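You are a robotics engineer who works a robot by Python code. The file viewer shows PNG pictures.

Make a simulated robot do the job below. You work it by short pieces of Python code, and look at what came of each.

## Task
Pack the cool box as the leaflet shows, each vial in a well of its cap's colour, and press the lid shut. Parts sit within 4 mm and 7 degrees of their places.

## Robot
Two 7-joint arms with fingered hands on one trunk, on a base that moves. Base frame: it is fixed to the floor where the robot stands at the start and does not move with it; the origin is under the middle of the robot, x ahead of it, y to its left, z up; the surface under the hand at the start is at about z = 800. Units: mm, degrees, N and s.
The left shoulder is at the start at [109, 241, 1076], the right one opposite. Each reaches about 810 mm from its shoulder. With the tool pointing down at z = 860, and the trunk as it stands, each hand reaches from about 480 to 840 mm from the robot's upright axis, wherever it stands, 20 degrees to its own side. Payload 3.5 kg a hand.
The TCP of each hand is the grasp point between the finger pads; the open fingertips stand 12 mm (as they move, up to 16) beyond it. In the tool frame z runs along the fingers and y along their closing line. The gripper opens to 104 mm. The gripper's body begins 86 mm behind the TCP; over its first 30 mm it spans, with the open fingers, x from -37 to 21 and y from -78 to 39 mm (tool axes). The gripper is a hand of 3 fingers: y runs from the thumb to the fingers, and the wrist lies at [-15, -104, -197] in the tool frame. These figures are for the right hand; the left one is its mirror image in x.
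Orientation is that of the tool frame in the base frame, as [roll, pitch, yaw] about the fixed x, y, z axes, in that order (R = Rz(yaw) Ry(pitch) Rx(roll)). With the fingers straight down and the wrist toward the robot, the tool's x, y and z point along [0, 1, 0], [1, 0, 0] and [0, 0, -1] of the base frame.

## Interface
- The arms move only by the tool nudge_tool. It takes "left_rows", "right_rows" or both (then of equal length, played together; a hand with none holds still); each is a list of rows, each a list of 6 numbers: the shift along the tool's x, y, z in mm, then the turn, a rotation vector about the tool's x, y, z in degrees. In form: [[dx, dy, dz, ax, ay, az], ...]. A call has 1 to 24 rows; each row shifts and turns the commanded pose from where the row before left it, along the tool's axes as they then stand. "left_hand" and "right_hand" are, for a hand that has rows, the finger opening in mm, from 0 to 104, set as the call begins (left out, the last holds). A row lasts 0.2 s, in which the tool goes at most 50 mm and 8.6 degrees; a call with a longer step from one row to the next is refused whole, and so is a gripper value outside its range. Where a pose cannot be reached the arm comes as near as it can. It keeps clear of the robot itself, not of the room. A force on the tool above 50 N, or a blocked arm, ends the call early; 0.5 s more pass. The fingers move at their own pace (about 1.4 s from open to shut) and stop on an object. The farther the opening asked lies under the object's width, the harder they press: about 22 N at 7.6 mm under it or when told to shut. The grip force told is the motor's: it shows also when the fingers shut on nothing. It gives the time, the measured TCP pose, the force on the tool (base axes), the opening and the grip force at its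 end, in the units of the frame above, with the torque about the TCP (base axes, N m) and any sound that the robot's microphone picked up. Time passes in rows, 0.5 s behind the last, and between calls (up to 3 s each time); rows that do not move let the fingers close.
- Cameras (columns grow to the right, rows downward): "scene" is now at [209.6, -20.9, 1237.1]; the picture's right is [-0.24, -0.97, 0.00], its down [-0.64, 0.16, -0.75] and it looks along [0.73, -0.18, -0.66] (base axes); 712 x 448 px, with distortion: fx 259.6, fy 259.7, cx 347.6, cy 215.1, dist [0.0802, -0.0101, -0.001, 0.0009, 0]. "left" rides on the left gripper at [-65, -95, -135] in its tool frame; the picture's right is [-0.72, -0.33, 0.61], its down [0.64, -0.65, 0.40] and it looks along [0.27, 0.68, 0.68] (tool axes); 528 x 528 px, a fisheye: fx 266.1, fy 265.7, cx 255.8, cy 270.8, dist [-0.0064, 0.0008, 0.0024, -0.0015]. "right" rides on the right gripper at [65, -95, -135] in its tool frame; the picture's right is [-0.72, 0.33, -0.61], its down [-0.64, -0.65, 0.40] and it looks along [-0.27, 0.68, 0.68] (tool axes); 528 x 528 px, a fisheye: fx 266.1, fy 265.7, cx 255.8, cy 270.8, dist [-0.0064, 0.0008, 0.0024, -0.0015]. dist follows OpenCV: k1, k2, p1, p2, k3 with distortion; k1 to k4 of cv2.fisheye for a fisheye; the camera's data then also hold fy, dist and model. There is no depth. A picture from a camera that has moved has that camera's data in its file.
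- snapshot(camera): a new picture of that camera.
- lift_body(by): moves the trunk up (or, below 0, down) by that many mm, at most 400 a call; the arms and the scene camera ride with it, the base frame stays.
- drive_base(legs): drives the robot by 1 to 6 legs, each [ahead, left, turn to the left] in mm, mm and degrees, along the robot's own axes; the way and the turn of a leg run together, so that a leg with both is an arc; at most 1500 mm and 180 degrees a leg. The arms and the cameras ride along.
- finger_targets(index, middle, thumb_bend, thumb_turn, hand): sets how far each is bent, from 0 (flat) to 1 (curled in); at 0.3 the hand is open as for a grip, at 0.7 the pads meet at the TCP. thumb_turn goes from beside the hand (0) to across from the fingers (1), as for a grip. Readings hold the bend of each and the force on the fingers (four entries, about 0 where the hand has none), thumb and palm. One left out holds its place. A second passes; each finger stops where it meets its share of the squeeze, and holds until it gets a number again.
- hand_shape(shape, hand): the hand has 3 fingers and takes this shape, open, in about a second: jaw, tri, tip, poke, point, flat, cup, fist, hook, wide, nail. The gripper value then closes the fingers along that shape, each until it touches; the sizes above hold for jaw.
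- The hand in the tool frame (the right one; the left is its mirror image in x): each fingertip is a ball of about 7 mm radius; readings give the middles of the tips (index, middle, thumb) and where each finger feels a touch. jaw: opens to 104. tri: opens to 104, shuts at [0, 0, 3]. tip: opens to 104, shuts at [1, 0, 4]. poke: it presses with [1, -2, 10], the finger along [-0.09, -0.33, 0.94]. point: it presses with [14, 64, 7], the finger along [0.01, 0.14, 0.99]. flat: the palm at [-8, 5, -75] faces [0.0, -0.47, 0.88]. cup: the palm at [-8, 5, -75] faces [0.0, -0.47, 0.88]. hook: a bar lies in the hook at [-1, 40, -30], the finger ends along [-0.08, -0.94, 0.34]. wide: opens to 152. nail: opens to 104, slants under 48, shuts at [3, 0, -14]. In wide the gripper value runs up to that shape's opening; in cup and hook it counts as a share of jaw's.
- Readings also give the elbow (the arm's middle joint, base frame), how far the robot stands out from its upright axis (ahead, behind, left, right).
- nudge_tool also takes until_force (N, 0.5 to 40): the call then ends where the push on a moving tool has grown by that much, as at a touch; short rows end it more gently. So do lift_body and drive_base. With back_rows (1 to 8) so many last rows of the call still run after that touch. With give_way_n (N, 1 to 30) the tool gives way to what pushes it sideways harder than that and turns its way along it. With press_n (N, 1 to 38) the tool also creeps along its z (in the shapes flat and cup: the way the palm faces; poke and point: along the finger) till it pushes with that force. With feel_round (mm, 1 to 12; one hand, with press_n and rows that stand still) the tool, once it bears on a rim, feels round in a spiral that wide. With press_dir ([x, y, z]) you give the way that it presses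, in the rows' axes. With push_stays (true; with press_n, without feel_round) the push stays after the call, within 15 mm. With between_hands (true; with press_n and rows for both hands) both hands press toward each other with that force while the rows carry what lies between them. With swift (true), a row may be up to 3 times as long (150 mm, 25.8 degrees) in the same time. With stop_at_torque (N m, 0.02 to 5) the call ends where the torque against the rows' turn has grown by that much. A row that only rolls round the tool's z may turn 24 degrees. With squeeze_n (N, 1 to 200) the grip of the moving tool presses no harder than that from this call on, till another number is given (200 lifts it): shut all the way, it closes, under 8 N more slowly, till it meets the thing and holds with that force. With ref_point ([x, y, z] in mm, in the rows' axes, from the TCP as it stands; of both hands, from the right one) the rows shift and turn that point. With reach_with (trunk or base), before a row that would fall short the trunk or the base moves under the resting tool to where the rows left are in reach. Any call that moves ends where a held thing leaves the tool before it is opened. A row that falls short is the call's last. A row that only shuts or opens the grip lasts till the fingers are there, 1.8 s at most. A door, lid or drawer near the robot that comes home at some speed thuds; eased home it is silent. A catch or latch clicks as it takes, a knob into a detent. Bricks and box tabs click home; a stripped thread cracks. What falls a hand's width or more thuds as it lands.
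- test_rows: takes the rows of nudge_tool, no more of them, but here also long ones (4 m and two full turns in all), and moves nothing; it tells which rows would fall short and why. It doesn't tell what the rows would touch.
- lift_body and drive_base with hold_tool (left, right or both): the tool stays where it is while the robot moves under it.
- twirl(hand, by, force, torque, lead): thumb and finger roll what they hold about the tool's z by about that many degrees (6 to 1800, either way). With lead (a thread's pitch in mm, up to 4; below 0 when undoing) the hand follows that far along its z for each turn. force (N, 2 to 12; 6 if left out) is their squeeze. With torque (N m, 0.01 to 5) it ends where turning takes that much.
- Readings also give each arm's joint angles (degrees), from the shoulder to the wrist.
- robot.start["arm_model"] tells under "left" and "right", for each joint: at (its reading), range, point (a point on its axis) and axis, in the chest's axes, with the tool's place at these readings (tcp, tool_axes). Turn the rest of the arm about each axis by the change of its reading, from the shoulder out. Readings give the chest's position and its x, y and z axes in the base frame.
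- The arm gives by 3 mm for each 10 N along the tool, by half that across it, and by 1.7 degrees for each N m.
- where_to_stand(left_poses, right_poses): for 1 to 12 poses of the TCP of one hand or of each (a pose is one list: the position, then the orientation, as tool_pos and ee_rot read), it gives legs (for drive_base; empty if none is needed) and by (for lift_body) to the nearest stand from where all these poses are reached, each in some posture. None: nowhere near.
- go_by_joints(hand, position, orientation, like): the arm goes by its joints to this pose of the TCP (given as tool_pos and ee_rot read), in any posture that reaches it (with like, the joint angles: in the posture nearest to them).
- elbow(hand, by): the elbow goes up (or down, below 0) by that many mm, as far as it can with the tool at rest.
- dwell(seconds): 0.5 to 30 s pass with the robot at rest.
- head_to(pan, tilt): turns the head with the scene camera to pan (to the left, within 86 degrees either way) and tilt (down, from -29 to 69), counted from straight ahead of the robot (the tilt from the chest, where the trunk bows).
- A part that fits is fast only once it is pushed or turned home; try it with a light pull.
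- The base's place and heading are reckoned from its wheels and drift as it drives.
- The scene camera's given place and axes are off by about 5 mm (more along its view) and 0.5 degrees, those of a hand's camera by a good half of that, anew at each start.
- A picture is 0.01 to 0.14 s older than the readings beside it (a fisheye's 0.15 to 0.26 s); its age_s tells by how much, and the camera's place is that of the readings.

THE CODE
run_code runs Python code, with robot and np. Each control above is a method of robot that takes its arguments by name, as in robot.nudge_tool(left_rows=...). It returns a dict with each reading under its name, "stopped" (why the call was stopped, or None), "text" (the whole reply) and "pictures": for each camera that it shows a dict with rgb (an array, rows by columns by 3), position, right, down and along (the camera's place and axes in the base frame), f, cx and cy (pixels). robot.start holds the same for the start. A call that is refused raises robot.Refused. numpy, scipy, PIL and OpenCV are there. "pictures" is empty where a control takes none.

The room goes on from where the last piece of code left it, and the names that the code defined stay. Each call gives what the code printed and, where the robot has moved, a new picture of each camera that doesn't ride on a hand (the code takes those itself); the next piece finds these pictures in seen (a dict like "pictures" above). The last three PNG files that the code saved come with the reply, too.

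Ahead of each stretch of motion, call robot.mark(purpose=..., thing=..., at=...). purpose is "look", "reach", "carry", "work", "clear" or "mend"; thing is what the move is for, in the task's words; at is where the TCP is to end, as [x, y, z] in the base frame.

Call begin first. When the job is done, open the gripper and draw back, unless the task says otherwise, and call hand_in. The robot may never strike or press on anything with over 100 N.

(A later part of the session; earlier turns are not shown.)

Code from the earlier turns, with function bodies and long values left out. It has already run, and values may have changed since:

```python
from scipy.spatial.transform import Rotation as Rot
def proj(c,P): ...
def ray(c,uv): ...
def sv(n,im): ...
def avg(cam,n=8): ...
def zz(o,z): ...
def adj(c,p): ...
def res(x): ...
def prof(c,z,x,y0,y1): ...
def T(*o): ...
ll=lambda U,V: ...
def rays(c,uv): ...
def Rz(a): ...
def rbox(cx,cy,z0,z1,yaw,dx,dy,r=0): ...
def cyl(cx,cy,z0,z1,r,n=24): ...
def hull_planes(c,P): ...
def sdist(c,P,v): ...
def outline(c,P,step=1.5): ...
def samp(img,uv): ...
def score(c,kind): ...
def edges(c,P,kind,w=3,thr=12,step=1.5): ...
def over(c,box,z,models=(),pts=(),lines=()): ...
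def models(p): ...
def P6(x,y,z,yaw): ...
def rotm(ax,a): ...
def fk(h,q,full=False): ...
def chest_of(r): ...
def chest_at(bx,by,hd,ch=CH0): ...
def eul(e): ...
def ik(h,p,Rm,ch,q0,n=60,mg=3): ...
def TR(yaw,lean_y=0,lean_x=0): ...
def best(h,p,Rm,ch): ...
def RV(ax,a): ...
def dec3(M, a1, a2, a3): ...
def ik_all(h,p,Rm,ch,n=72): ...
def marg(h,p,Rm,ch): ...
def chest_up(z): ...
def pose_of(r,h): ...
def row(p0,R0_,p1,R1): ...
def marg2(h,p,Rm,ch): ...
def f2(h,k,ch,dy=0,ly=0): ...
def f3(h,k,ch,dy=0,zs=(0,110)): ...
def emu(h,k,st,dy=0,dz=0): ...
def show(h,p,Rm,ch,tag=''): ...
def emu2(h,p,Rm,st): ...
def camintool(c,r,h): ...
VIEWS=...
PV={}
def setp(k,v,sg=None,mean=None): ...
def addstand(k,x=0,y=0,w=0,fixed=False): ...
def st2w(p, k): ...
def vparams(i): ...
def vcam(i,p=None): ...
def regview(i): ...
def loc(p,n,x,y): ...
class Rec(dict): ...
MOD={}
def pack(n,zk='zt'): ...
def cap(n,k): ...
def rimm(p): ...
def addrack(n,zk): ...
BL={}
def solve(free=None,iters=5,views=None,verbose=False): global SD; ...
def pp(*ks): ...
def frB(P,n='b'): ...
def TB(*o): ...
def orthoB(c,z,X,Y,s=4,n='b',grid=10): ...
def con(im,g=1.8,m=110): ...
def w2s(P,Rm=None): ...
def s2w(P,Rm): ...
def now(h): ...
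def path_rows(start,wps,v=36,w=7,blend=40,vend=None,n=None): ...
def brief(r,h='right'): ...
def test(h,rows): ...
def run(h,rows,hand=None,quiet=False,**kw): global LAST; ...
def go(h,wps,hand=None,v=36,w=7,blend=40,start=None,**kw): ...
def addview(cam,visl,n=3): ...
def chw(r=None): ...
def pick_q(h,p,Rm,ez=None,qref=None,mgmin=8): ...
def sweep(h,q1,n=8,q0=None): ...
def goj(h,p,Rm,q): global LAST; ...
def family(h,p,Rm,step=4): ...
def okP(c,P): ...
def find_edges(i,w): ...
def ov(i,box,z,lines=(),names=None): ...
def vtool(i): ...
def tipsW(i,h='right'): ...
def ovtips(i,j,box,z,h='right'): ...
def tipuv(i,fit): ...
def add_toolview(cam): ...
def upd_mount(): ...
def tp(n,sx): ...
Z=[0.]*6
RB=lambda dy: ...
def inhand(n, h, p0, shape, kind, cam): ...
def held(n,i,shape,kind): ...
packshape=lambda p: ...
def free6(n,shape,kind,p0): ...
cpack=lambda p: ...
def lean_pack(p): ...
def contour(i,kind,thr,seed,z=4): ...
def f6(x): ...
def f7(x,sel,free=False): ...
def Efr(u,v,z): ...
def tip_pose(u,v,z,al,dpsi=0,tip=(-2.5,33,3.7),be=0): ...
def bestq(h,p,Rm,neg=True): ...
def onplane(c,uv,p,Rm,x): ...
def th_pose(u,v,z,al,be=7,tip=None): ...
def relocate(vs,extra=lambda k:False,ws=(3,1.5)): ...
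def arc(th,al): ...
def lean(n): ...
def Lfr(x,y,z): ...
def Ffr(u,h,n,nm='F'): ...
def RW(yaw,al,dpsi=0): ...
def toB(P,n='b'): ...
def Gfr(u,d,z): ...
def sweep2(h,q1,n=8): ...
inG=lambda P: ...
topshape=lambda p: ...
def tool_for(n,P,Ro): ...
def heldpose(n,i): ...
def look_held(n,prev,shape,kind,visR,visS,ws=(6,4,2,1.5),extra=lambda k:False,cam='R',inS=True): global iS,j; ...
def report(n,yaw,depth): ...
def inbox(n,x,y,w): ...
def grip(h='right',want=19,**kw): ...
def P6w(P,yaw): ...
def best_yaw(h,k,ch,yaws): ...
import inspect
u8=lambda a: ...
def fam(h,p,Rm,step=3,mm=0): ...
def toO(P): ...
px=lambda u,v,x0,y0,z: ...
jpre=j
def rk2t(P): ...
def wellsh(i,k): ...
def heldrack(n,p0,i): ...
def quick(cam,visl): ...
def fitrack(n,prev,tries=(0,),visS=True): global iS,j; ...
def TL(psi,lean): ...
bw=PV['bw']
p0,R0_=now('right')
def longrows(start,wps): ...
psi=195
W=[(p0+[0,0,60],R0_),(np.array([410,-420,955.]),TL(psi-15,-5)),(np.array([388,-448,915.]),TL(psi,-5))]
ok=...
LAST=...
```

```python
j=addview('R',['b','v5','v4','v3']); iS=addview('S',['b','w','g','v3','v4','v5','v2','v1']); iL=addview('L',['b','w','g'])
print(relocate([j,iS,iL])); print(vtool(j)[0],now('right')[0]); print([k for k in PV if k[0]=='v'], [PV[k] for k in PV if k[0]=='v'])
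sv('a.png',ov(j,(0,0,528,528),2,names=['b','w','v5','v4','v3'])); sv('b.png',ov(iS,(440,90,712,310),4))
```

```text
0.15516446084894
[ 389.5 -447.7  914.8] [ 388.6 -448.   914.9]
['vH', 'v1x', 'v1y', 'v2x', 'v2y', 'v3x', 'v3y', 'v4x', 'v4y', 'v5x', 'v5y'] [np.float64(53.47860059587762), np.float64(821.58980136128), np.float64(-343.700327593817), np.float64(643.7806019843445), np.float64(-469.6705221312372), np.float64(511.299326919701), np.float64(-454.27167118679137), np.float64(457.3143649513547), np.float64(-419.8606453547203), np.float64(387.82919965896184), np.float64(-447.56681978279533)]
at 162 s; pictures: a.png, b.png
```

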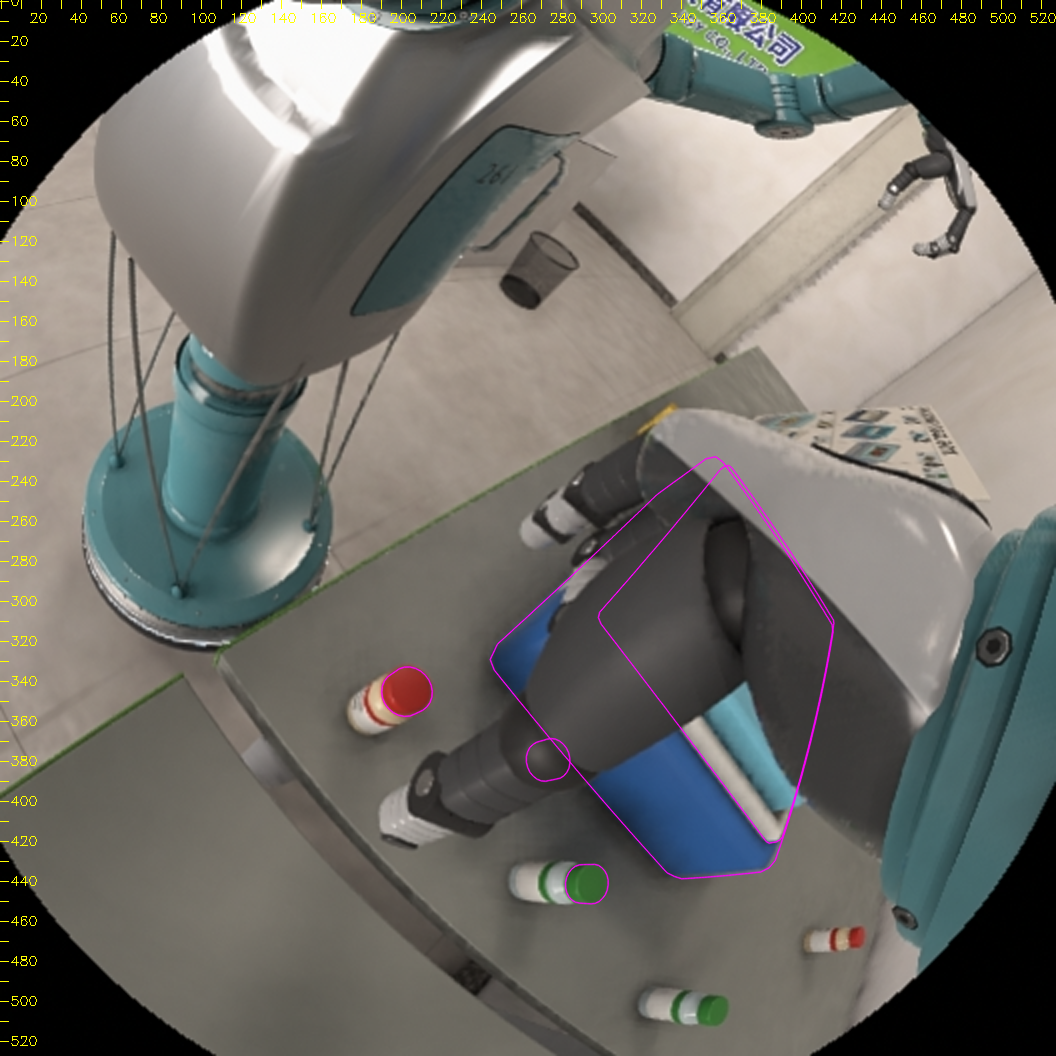

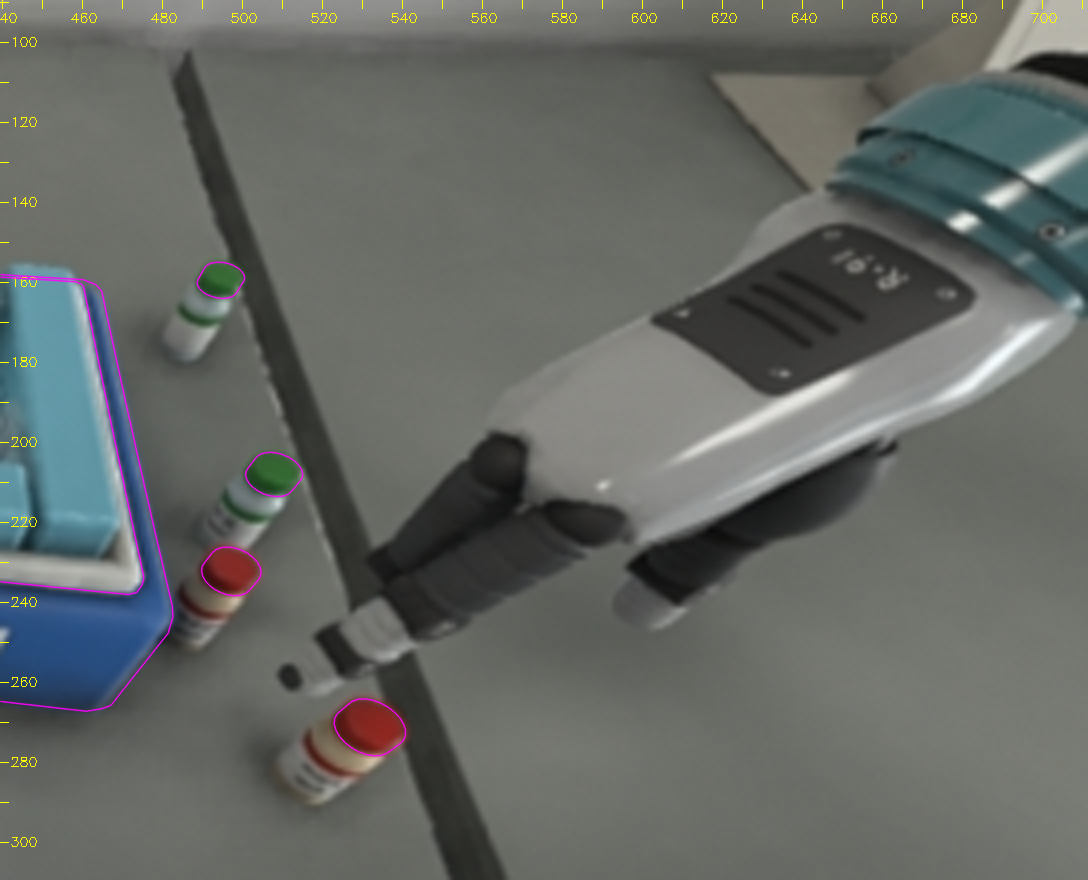

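```python
PC=np.array([0.6,0,3.3])
def pinch_at(P,Rm): return np.array(P,float)-Rm@PC,Rm
go('right',[pinch_at([PV['v5x'],PV['v5y'],849.6],TL(195,-5))],hand=32,v=14,w=3,start=vtool(j))
j=addview('R',['b','v5','v3','v2']); relocate([j]); print([np.round(t-[PV['v5x'],PV['v5y'],0],1) for t in tipsW(j)])
iS=addview('S',['b','w','g','v3','v4','v2','v1']); relocate([iS])
sv('a.png',ovtips(j,j,(150,220,370,440),5)); sv('b.png',ovtips(iS,j,(480,170,660,320),6))
```

```text
7 rows: every row is in reach
t 166.1 stop: None | W [ 387.4 -447.4  853.3] [ 179.9   -5.5 -164.9] F [0.2, 0.6, 0.3] T [-0.01, 0.0, 0.02] w 31.6 g 0.1
   tips [[0.6, 19.4, 3.2], [-8.6, -4.6, -48.5], [0.3, -20.2, 1.6]] ff [0.0, 0.0, 0.0, 0.1, 0.0, 0.0] q [129.9, 98.3, -119.7, 126.9, 120.2, -76.2, -64.5] elb [222.4, -713.2, 1057.0]
   > right joints allow a turn about the tool's z of: [40.0, -160.0]
[array([ -5.9,  18.9, 850.6]), array([ 13.9,  -0.8, 901.2]), array([  4.9, -19.2, 852.1])]
at 166 s; pictures: scene, a.png, b.png
```

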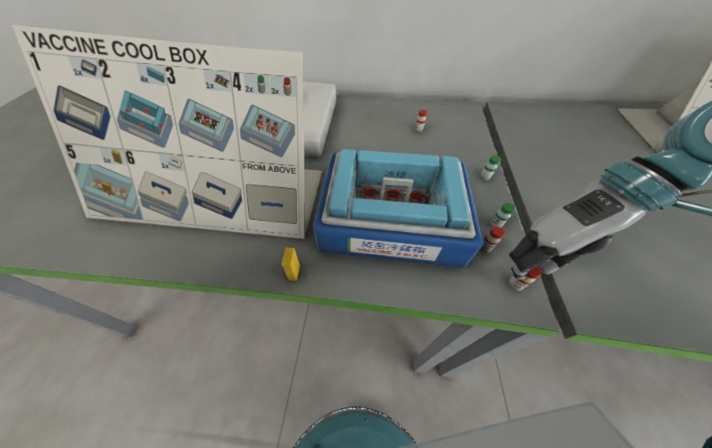

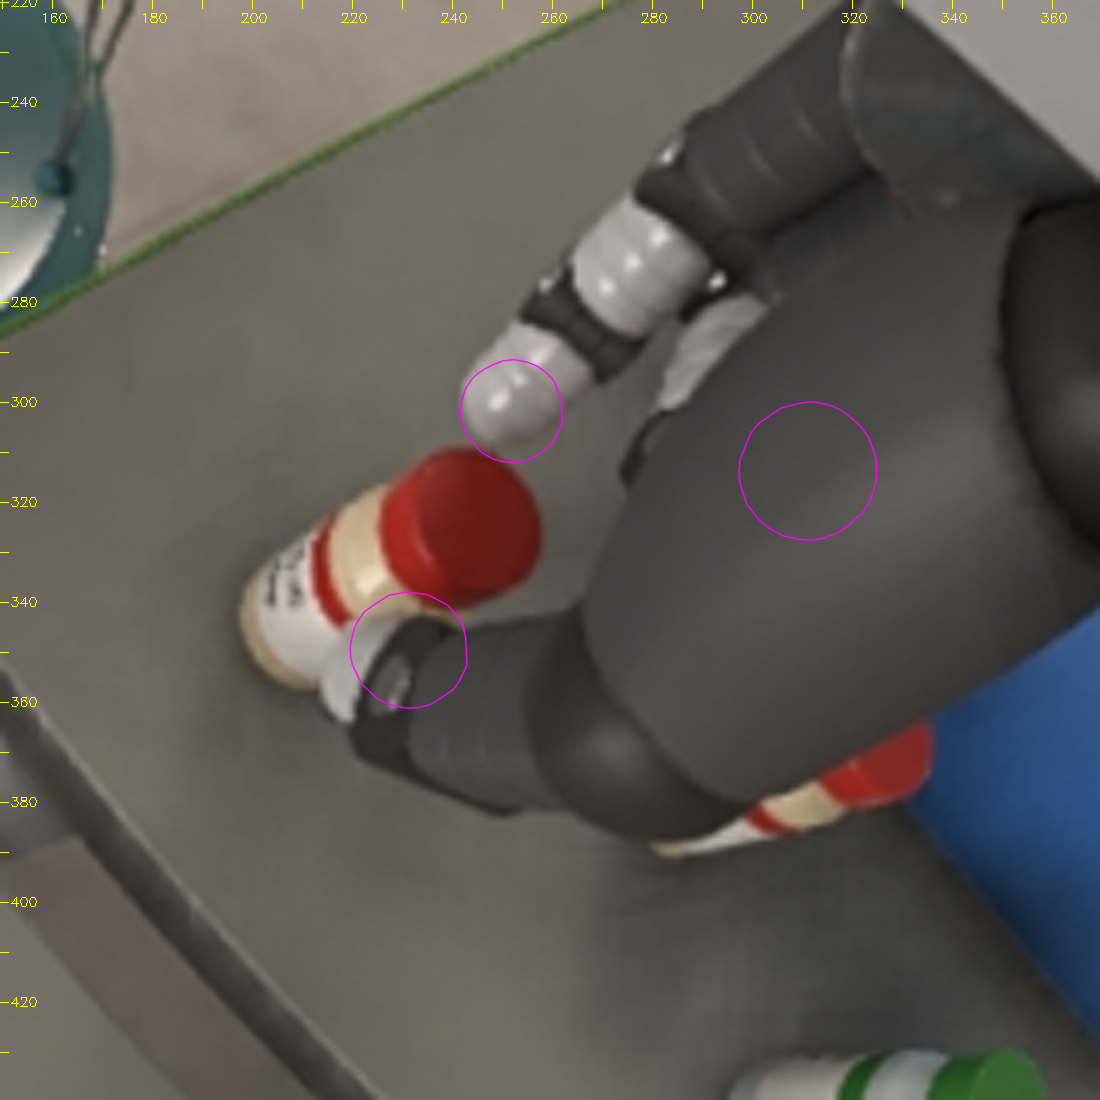

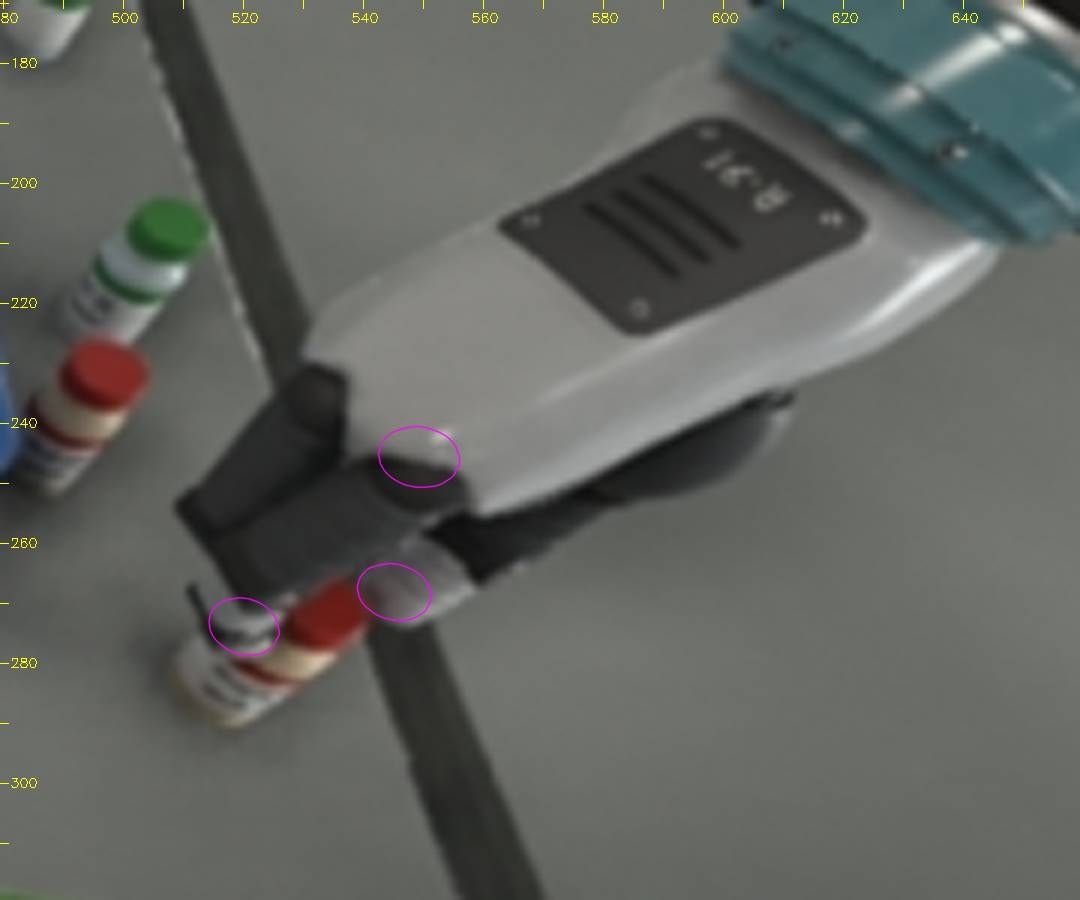

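```python
Rm=now('right')[1]; d=Rm.T@[0.4,0.1,-1.8]
run('right',[list(map(float,d))+[0,0,0],Z,Z,Z],hand=0,squeeze_n=7)
if LAST['right_finger_force']<5.5: run('right',[Z,Z])
def vshape(p): return cyl(0,0,-p['cH']/2,p['cH']/2,p['cR'])
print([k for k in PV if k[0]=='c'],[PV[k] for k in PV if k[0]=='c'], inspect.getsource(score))
j=addview('R',['b','v5','v3','v2'],n=2); relocate([j]); print([np.round(t-[PV['v5x'],PV['v5y'],0],1) for t in tipsW(j)])
sv('a.png',ov(j,(150,220,370,440),5,names=['v5']))
```

```text
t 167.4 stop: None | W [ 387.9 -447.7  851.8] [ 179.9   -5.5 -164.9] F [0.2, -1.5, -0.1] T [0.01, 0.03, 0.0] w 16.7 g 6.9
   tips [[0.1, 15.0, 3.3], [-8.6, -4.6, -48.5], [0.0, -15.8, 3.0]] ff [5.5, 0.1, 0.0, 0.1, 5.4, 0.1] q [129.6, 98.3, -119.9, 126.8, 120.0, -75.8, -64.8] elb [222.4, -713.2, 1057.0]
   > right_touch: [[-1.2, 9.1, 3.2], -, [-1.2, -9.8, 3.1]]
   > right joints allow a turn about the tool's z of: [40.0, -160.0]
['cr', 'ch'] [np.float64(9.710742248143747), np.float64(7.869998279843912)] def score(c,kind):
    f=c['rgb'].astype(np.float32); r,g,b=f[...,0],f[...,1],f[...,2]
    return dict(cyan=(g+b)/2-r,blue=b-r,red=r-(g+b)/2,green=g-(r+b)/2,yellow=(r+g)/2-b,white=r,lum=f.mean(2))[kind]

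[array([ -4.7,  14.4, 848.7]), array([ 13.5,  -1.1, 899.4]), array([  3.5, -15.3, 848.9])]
at 167 s; pictures: scene, a.png
```

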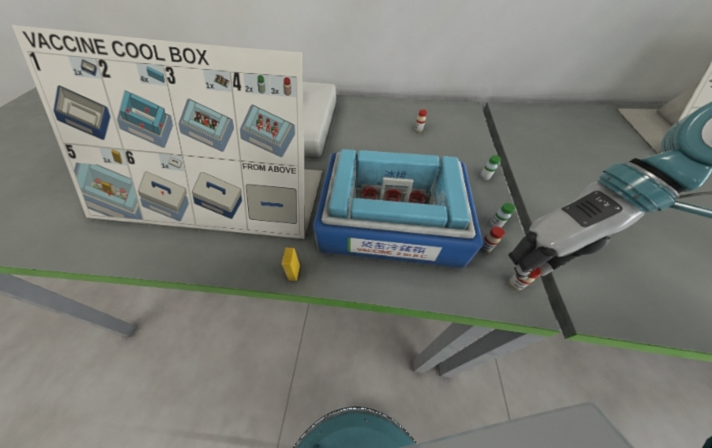

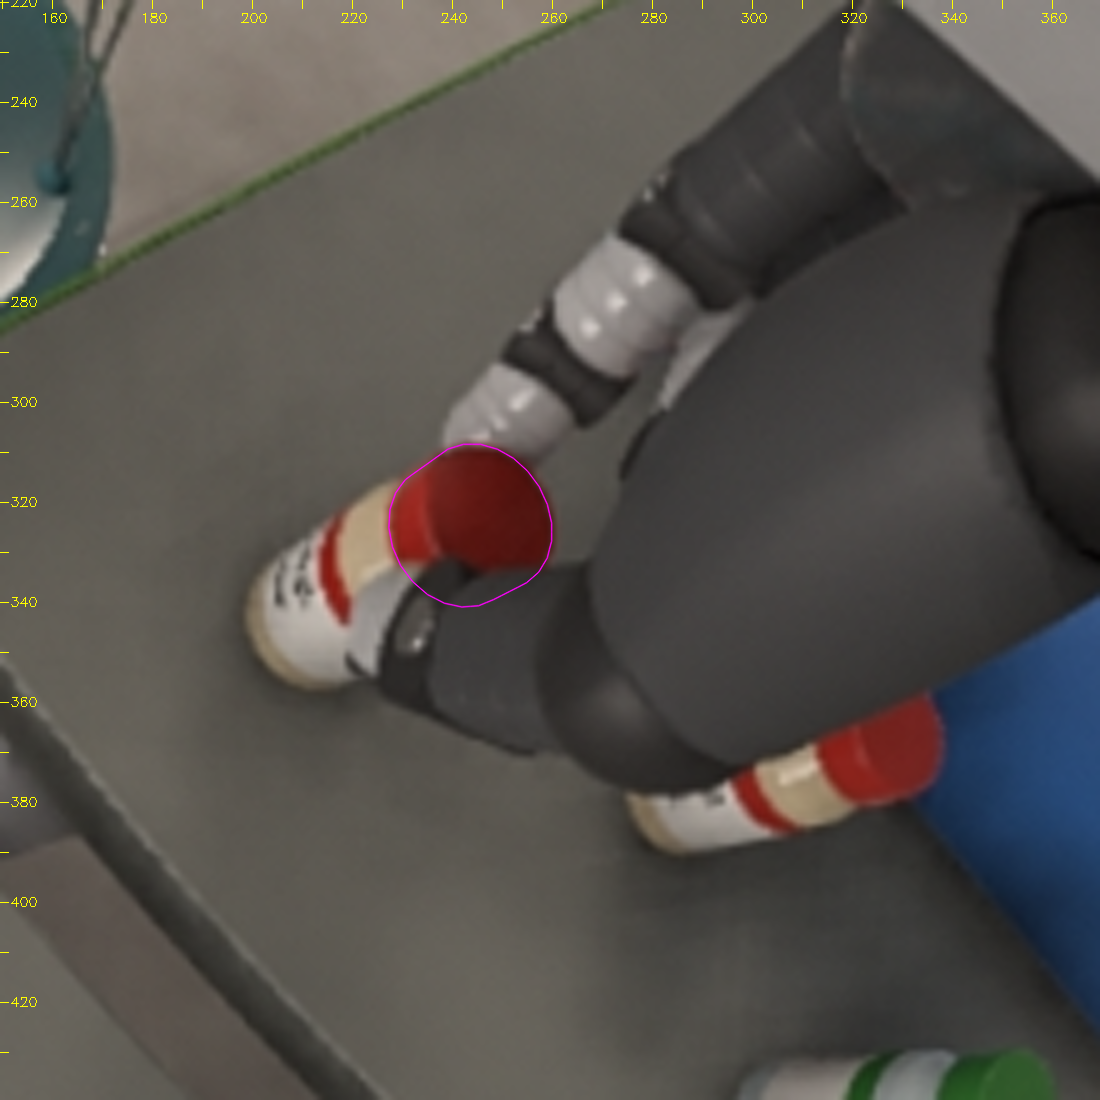

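```python
setp('ur',11,1); setp('uz0',30,4); setp('uz1',34.5,4); setp('ub',1.5,1.5)
def bodyP(p): return np.r_[cyl(0,0,p['ub'],36,p['ur']),cyl(0,0,0,36,p['ur']-1.5)]
def bandP(p): return cyl(0,0,p['uz0'],p['uz1'],p['ur']+.1)
COL={'v1':'red','v2':'green','v3':'green','v4':'red','v5':'red'}
for v in COL:
    MOD[v+'b']=((lambda p,v=v:bodyP(p)+[p[v+'x'],p[v+'y'],p['zt']]),'white'); MOD[v+'d']=((lambda p,v=v:bandP(p)+[p[v+'x'],p[v+'y'],p['zt']]),COL[v])
jj=j-2
print(jj,VIEWS[jj]['cam'],[ (i,VIEWS[i]['cam']) for i in range(j-6,j+1)])
ims=[ov(j-2,(185,295,275,385),6,names=['v5','v5b','v5d']),ov(j-5,(160,310,250,400),6,names=['v5','v5b','v5d']),ov(j-5,(235,395,325,485),6,names=['v3','v3b','v3d']),ov(jpre,(180,205,270,295),6,names=['v1','v1b','v1d'])]
sv('a.png',np.concatenate([np.concatenate(ims[:2],1),np.concatenate(ims[2:],1)],0))
```

```text
94 R [(90, 'S'), (91, 'R'), (92, 'S'), (93, 'L'), (94, 'R'), (95, 'S'), (96, 'R')]
at 167 s; pictures: a.png
```

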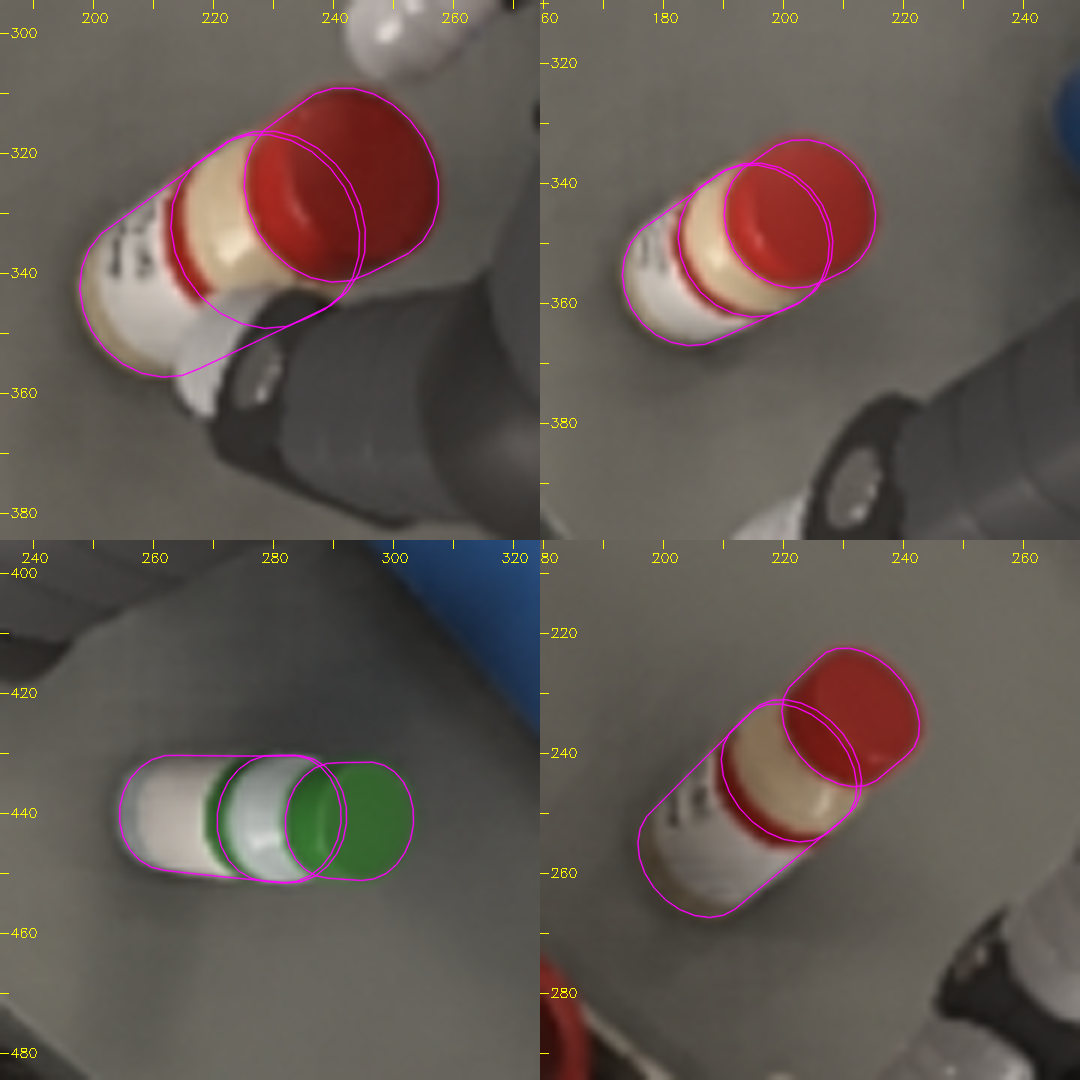

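```python
setp('uz0',26,1); setp('uz1',31,1)
ZC=PV['vH']-PV['ch']/2
def v2t(P): P=np.asarray(P,float); return np.stack([P[...,1],P[...,0],ZC-P[...,2]],-1)
def heldvial(n,p0,i,col):
    for a in range(6): setp(f'{n}{a}',p0[a],[1.5,1.5,1.2,5,6,.01][a])
    MOD[n+'c']=held(n,i,lambda p:v2t(cyl(0,0,p['vH']-p['ch'],p['vH'],p['cr'])),col)
    MOD[n+'b']=held(n,i,lambda p:v2t(bodyP(p)),'white'); MOD[n+'d']=held(n,i,lambda p:v2t(bandP(p)),col)
def from_table(i,v):
    p,Rm=vtool(i); z=Rm.T@[0,0,-1]; ax=np.cross([0,0,1],z); ax=ax/(np.linalg.norm(ax)+1e-12)*np.degrees(np.arccos(z[2]))
    return list(np.r_[Rm.T@(np.array([PV[v+'x'],PV[v+'y'],PV['zt']+ZC])-p),ax])
pv=from_table(j,'v5'); print(np.round(pv,1)); heldvial('ta',pv,j,'red')
p0,R0_=vtool(j)
p,Rm=tool_for('ta',frB([22,0,914+ZC]),RB(180))
robot.mark(purpose='carry',thing='red vial',at=[float(x) for x in tool_for('ta',frB([19,0,826+ZC]),RB(180))[0]])
go('right',[(np.array([p0[0]+3,p0[1]+3,p[2]+12]),R0_),(p+[0,0,0],Rm)],v=28,w=4,blend=55,start=(p0,R0_))
```

```text
[-0.6 -0.1  2.4  0.1 -5.3  0. ]
15 rows: every row is in reach
t 170.8 stop: None | W [ 545.5 -253.5  965.4] [-179.8   -5.4  175.3] F [0.0, 0.5, -0.7] T [-0.02, -0.03, -0.03] w 14.2 g 7.1
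   tips [[0.1, 15.0, 3.3], [-9.0, -3.2, -57.9], [-0.4, -14.9, 3.3]] ff [6.4, 0.0, 0.1, 0.1, 6.3, 0.0] q [131.7, 51.5, -112.1, 99.7, 130.0, -57.4, -32.5] elb [396.3, -583.6, 1164.7]
   > right_touch: [[-1.1, 9.9, 4.1], -, [-1.1, -9.3, 2.4]]
   > right joints allow a turn about the tool's z of: [210.0, -130.0]
at 171 s; pictures: scene
```

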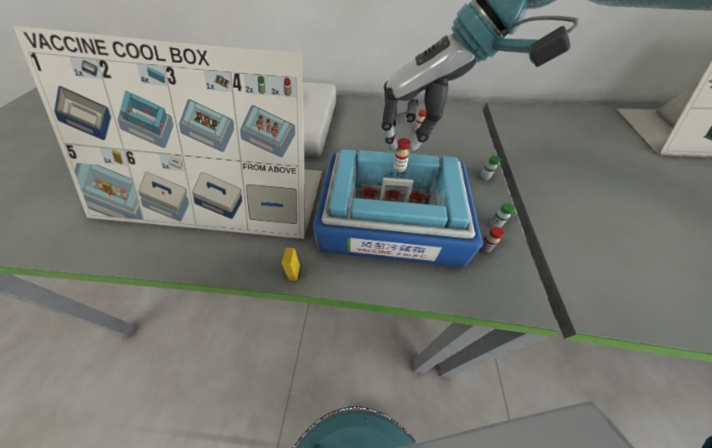

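```python
for k,v,sg in (('Ix',PV['bx'],1.2),('Iy',PV['by'],1.2),('Iw',PV['bw'],1),('zI',822.5,1)): setp(k,v,sg)
addrack('I','zI'); WELLS=['IGL','IGR','IRL','IRM','IRR','IY']
j=addview('R',['b','w','g','v2','v3','v4']); iS=addview('S',['b','w','g','v3','v4','v2']); iL=addview('L',['b','w','g'])
print(relocate([j,iS,iL])); print(vtool(j)[0],now('right')[0])
heldvial('tb',pv,j,'red')
sv('a.png',ov(j,(40,170,380,510),3.2,names=['w','tbc','tbb','tbd','IH']+WELLS)); sv('b.png',ov(iS,(330,40,510,240),5.4,names=['tbc','tbb','tbd','IH']+WELLS)); sv('c.png',ov(iL,(400,80,528,260),6,names=['tbc','tbb','IH']+WELLS))
```

```text
0.20449930710979608
[ 543.2 -254.9  965.5] [ 545.5 -253.5  965.4]
at 171 s; pictures: a.png, b.png, c.png
```

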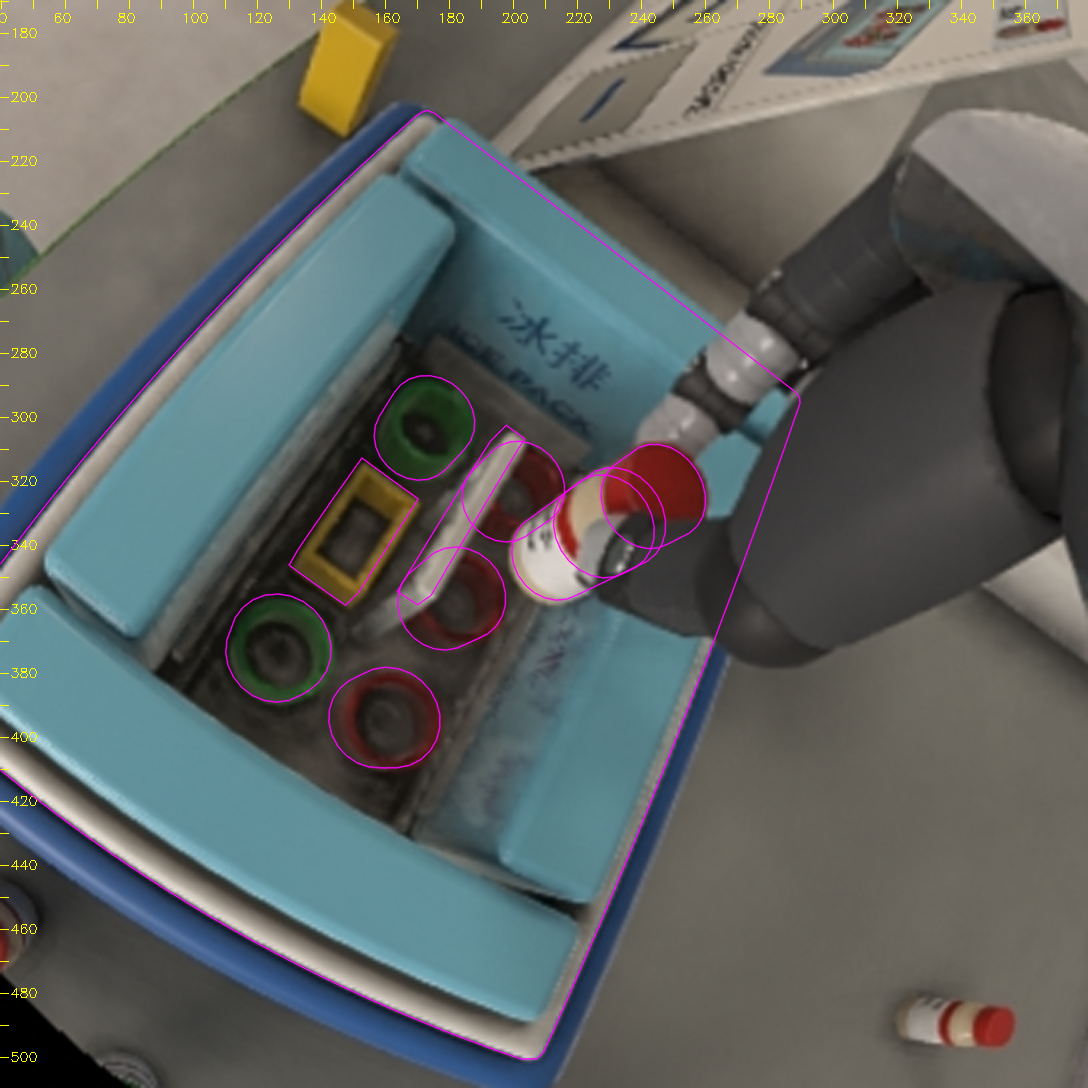

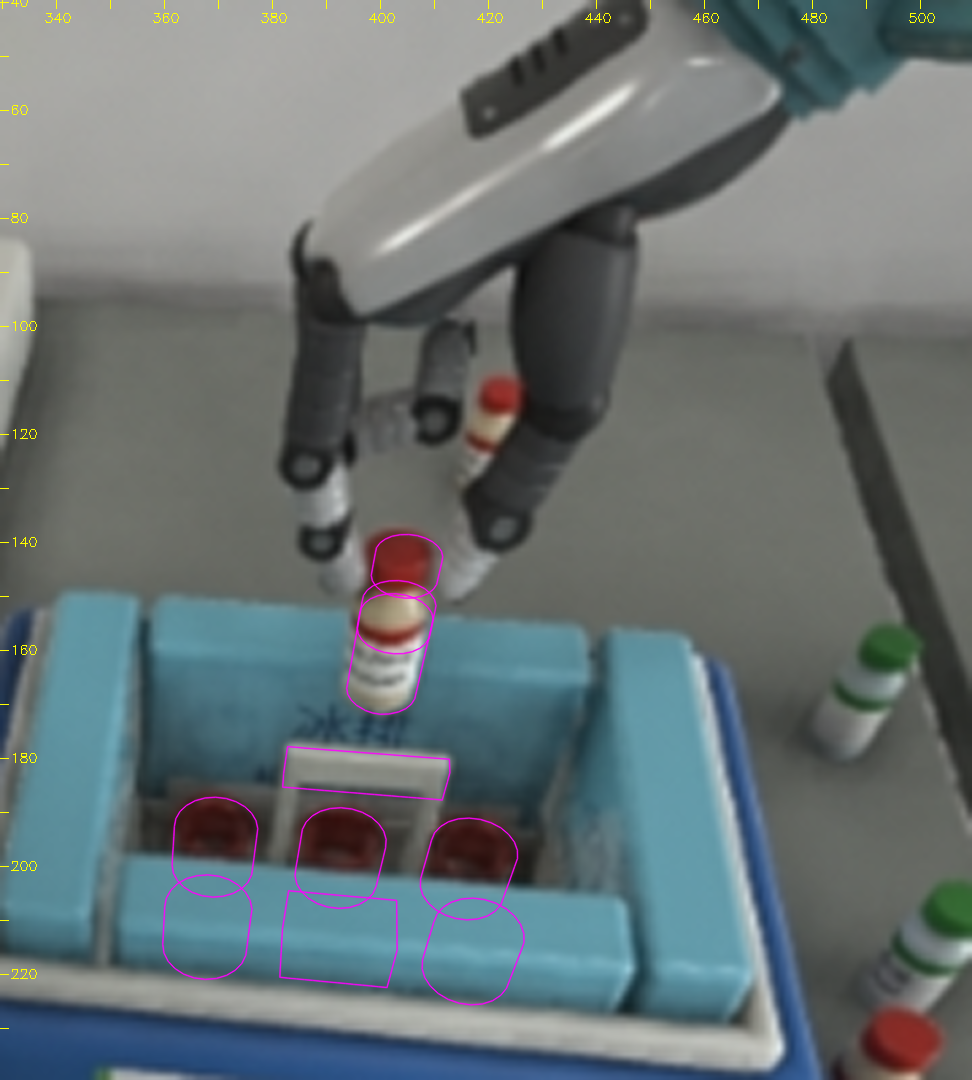

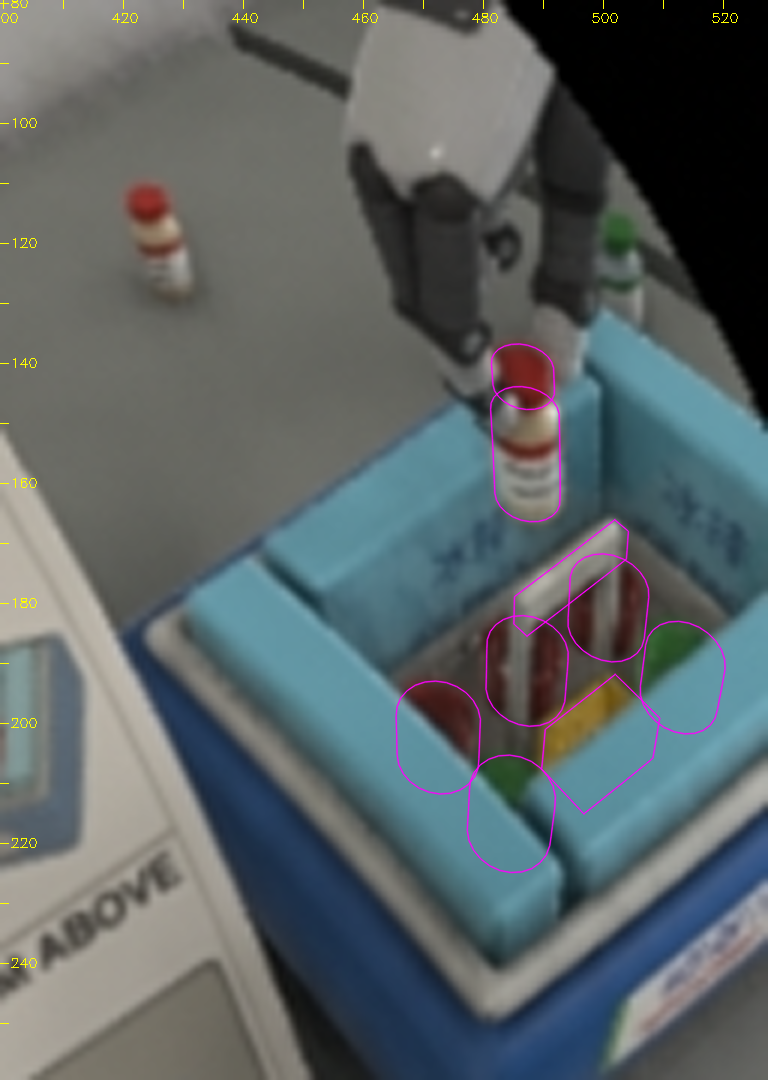

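```python
OBB={'PL':([0,94.7,865],[74.7,15,42.7]),'PR':([0,-94.7,865],[74.7,15,42.7]),'PF':([61,0,865],[15,74.7,42.7]),'PN':([-61,0,865],[15,74.7,42.7]),
     'IH':([0,0,900],[3,25.6,6.2]),'p1':([0,23,860],[3,3,40]),'p2':([0,-23,860],[3,3,40]),'box':([0,0,841],[101,135,41])}
def hidden(c,pts,names,m=2.):
    o=toB(np.array(c['position'],float)); d=toB(pts)-o; hid=np.zeros(len(pts),bool)
    for n in names:
        ce,h=OBB[n]; lo=(np.array(ce)-np.array(h)-m-o)/d; hi=(np.array(ce)+np.array(h)+m-o)/d
        t0=np.minimum(lo,hi).max(1); t1=np.maximum(lo,hi).min(1); hid|=(t0<t1)&(t1>0)&(t0<1)
    return hid
def occl(n):
    pk=['PL','PR','PF','PN']
    if n in ('b','w'): return pk
    if n[0]=='I' and n!='IH': return pk+['IH','p1','p2']
    if n=='IH': return pk
    if n[0]=='s' and n[1:] in pk: return [k for k in pk if k!=n[1:]]+['IH']
    if n[0] in 'vg': return pk+['box']
    if n[0] in 'tV': return pk+['IH','p1','p2']
    return []
def edges(c,P,kind,w=3,thr=12,step=1.5,occ=(),sph=None):
    pts=outline(c,P,step); uv=proj(c,pts); cen=proj(c,P.mean(0))
    t=np.roll(uv,-1,0)-np.roll(uv,1,0); n=np.c_[t[:,1],-t[:,0]]; n/=np.linalg.norm(n,axis=1)[:,None]+1e-9
    if ((uv-cen)*n).sum()<0: n=-n
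    hid=hidden(c,pts,occ) if len(occ) else np.zeros(len(pts),bool)
    if sph is not None and len(sph):
        o=np.array(c['position'],float); d=pts-o; L=np.linalg.norm(d,axis=1); d=d/L[:,None]; q=sph[:,:3]-o; tt=d@q.T
        hid|=(((q**2).sum(1)[None]-tt**2<(sph[:,3]+1.5)[None]**2)&(tt<L[:,None]+3)&(tt>0)).any(1)
    ss=np.arange(-w-1.5,w+1.51,.25); pr=samp(score(c,kind),uv[:,None]+ss[None,:,None]*n[:,None])
    g=pr[:,:-4]-pr[:,4:]; sm=ss[2:-2]; out=[]
    H,W=c['rgb'].shape[:2]
    for i in range(len(uv)):
        if hid[i] or not(3<uv[i,0]<W-4 and 3<uv[i,1]<H-4): continue
        k=np.argmax(np.where(np.abs(sm)<=w,g[i],-1e9))
        if g[i,k]<thr or abs(sm[k])>=w: continue
        lo,hi=max(0,k-4),min(len(sm),k+5); ww=np.clip(g[i,lo:hi]-.5*g[i,k],0,None)
        out.append(uv[i]+n[i]*(ww*sm[lo:hi]).sum()/ww.sum())
    return np.array(out).reshape(-1,2)
def find_edges(i,w):
    c=vcam(i)
    for k in [k for k in BL if k[0]==i]: del BL[k]
    for n in VIEWS[i]['vis']:
        P=MOD[n][0](PV)
        if not okP(c,P): continue
        sph=VIEWS[i].get('sph'); 
        if sph is not None and n[0]!='t' and 'sphv' in VIEWS[i]: sph=np.r_[sph,VIEWS[i]['sphv']]
        e=edges(c,P,MOD[n][1],w,thr=4.5 if n[0]=='I' else 8,occ=occl(n) if i>=69 else (),sph=sph)
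        if len(e) and c['model']!='radial': e=e[np.hypot(e[:,0]-c['cx'],e[:,1]-c['cy'])<280]
        for (x0,y0,x1,y1) in VIEWS[i].get('mask',[]):
            if len(e): e=e[~((e[:,0]>x0)&(e[:,0]<x1)&(e[:,1]>y0)&(e[:,1]<y1))]
        if len(e)>=6: BL[(i,n)]=(e,rays(c,e))
print(np.round(outline(vcam(j),MOD['IGL'][0](PV))[:3]))
pT,RT=now('right'); c=vcam(iS)
def onx(uv,x):
    o=RT.T@(np.array(c['position'])-pT); d=RT.T@ray(c,uv); return np.round(o+d*(x-o[0])/d[0],1)
for nm,(u,v),x in [('itip',(345,577),0),('DIP',(322,541),7),('PIP',(306,466),9),('MCP',(322,285),10),('ttip',(455,578),0),('IP',(505,528),9),('tMCP',(560,408),0),('tbase',(578,240),0),('tmid',(572,320),0),('midPIP',(345,440),-8),('midDIP',(436,420),-2),
    ('idx out1',(280,466),2),('idx out2',(300,541),1),('th out1',(532,530),0),('th out2',(608,405),0),('th in2',(518,400),0),('th in1',(463,497),0)]:
    print(nm,onx(px(u,v,330,40,5.4),x))
```

```text
[[ 516. -193.  848.]
 [ 518. -194.  848.]
 [ 519. -196.  848.]]
itip [ 0.  15.3  8.4]
DIP [ 7.  24.  -7.1]
PIP [  9.   31.4 -30.6]
MCP [ 10.   33.2 -78.4]
ttip [  0.  -16.7   6.6]
IP [  9.  -25.6 -15.5]
tMCP [  0.  -33.7 -45.7]
tbase [  0.  -27.4 -87. ]
tmid [  0.  -30.9 -68.3]
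midPIP [ -8.   20.8 -30. ]
midDIP [ -2.   -2.5 -40. ]
idx out1 [  2.   38.3 -26.5]
idx out2 [ 1.  30.1 -3.1]
th out1 [  0.  -35.  -10.2]
th out2 [  0.  -45.7 -47. ]
th in2 [  0.  -22.4 -47.4]
th in1 [  0.  -13.8 -19.2]
at 171 s; pictures: none, as the robot has not moved
```

```python
def handcaps(o=0):
    I=[([0,15+o,3.3],6.8),([1,23.5+.85*o,-9],7.5),([2,30.5+.6*o,-32],8.5),([3,32,-80],10)]
    T=[([0,-15.5-o,3],7.5),([0,-19.5-o,-5],9),([0,-25-.85*o,-16],10),([0,-34-.5*o,-47],12),([0,-30,-87],16)]
    M=[([-14,30,-80],10),([-12,25,-33],8.5),([-9,-2,-42],7.5)]
    S=[]
    for ch in (I,T,M):
        for (a,ra),(b,rb) in zip(ch[:-1],ch[1:]):
            for t in np.linspace(0,1,int(np.linalg.norm(np.subtract(a,b))/3)+2): S.append(np.r_[np.array(a)*(1-t)+np.array(b)*t,ra*(1-t)+rb*t])
    return np.array(S)
def handW(p,Rm,o=0): S=handcaps(o); return np.c_[S[:,:3]@Rm.T+p,S[:,3]]
def slab(n): return (lambda p:(rbox(0,0,p['pH']-19,p['pH'],0,p['pL'],p['pT'],p['pr'])@Rot.from_euler('xyz',[p[n+'a'],p[n+'b'],p[n+'w']],degrees=True).as_matrix().T+[p[n+'x'],p[n+'y'],p[n+'z']])@Rz(p['bw']).T+[p['bx'],p['by'],0],'cyan')
for n,(x,y,w) in dict(PL=(0,94.5,0),PR=(0,-94.5,0),PF=(61,0,90),PN=(-61,0,90)).items():
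    for k,v,sg in (('x',x,1.5),('y',y,1.5),('z',822.8,.7),('w',w,.7),('a',0,.7),('b',0,.3)): setp(n+k,v,sg)
    MOD['s'+n]=slab(n)
def setmask(i,jr,vial=None):
    VIEWS[i]['sph']=handW(*vtool(jr))
    if vial:
        P,Ro=heldpose(vial,jr); VIEWS[i]['sphv']=np.array([np.r_[P+Ro@[0,0,z],12] for z in np.linspace(0,44,9)])
VIEWS[j]['vis']=['b','w','g','v1','v4']+WELLS+['IH','tbc','tbb','tbd']
VIEWS[iS]['vis']=['b','w','g','v3','v4','v2','IRL','IRM','IRR','IH','tbc','tbb']; VIEWS[iL]['vis']=['b','w','g','v1','tbc','tbb']
for i in (j,iS,iL): setmask(i,j,'tb')
print(relocate([j,iS,iL],lambda k:k in('Ix','Iy','Iw','zI') or k[:-1]=='tb',(3,2,1.5))); print(vtool(j)[0],now('right')[0])
pp('Ix','Iy','Iw','zI'); print(toB([PV['Ix'],PV['Iy'],0])); pp(*[f'tb{a}' for a in range(6)]); report('tb',180,ZC)
print({k[1]:len(v[0]) for k,v in BL.items() if k[0]==j})
sv('a.png',ov(j,(100,270,280,430),6,names=['tbc','tbb','IH']+WELLS)); sv('b.png',ov(iS,(330,40,510,240),5.4,names=['tbc','tbb','IH','sPL','sPR','sPF','sPN']+WELLS)); sv('c.png',ov(j,(0,170,380,528),2.8,names=['b','w','g','v1','v4','sPL','sPR','sPF','sPN']))
```

```text
0.195970488269542
[ 542.8 -254.2  966.9] [ 545.5 -253.5  965.4]
Ix=522.2(0.1) Iy=-250.6(0.1) Iw=-4.57(0.07) zI=822.7(0.2)
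[1.3 0.3 0. ]
tb0=-1.22(0.10) tb1=1.37(0.15) tb2=2.84(0.17) tb3=2.79(0.28) tb4=-4.83(0.18) tb5=0.00(0.01)
top [ 23.1  -0.3 963.9] bottom [ 22.5  -3.  914.5] rot [-3.1  0.7  0.3]
{'b': 394, 'w': 314, 'g': 60, 'v1': 28, 'IGL': 52, 'IGR': 40, 'IRL': 14, 'IRM': 25, 'IRR': 46, 'IY': 80, 'IH': 81, 'tbc': 34, 'tbb': 46, 'tbd': 17}
at 171 s; pictures: a.png, b.png, c.png
```

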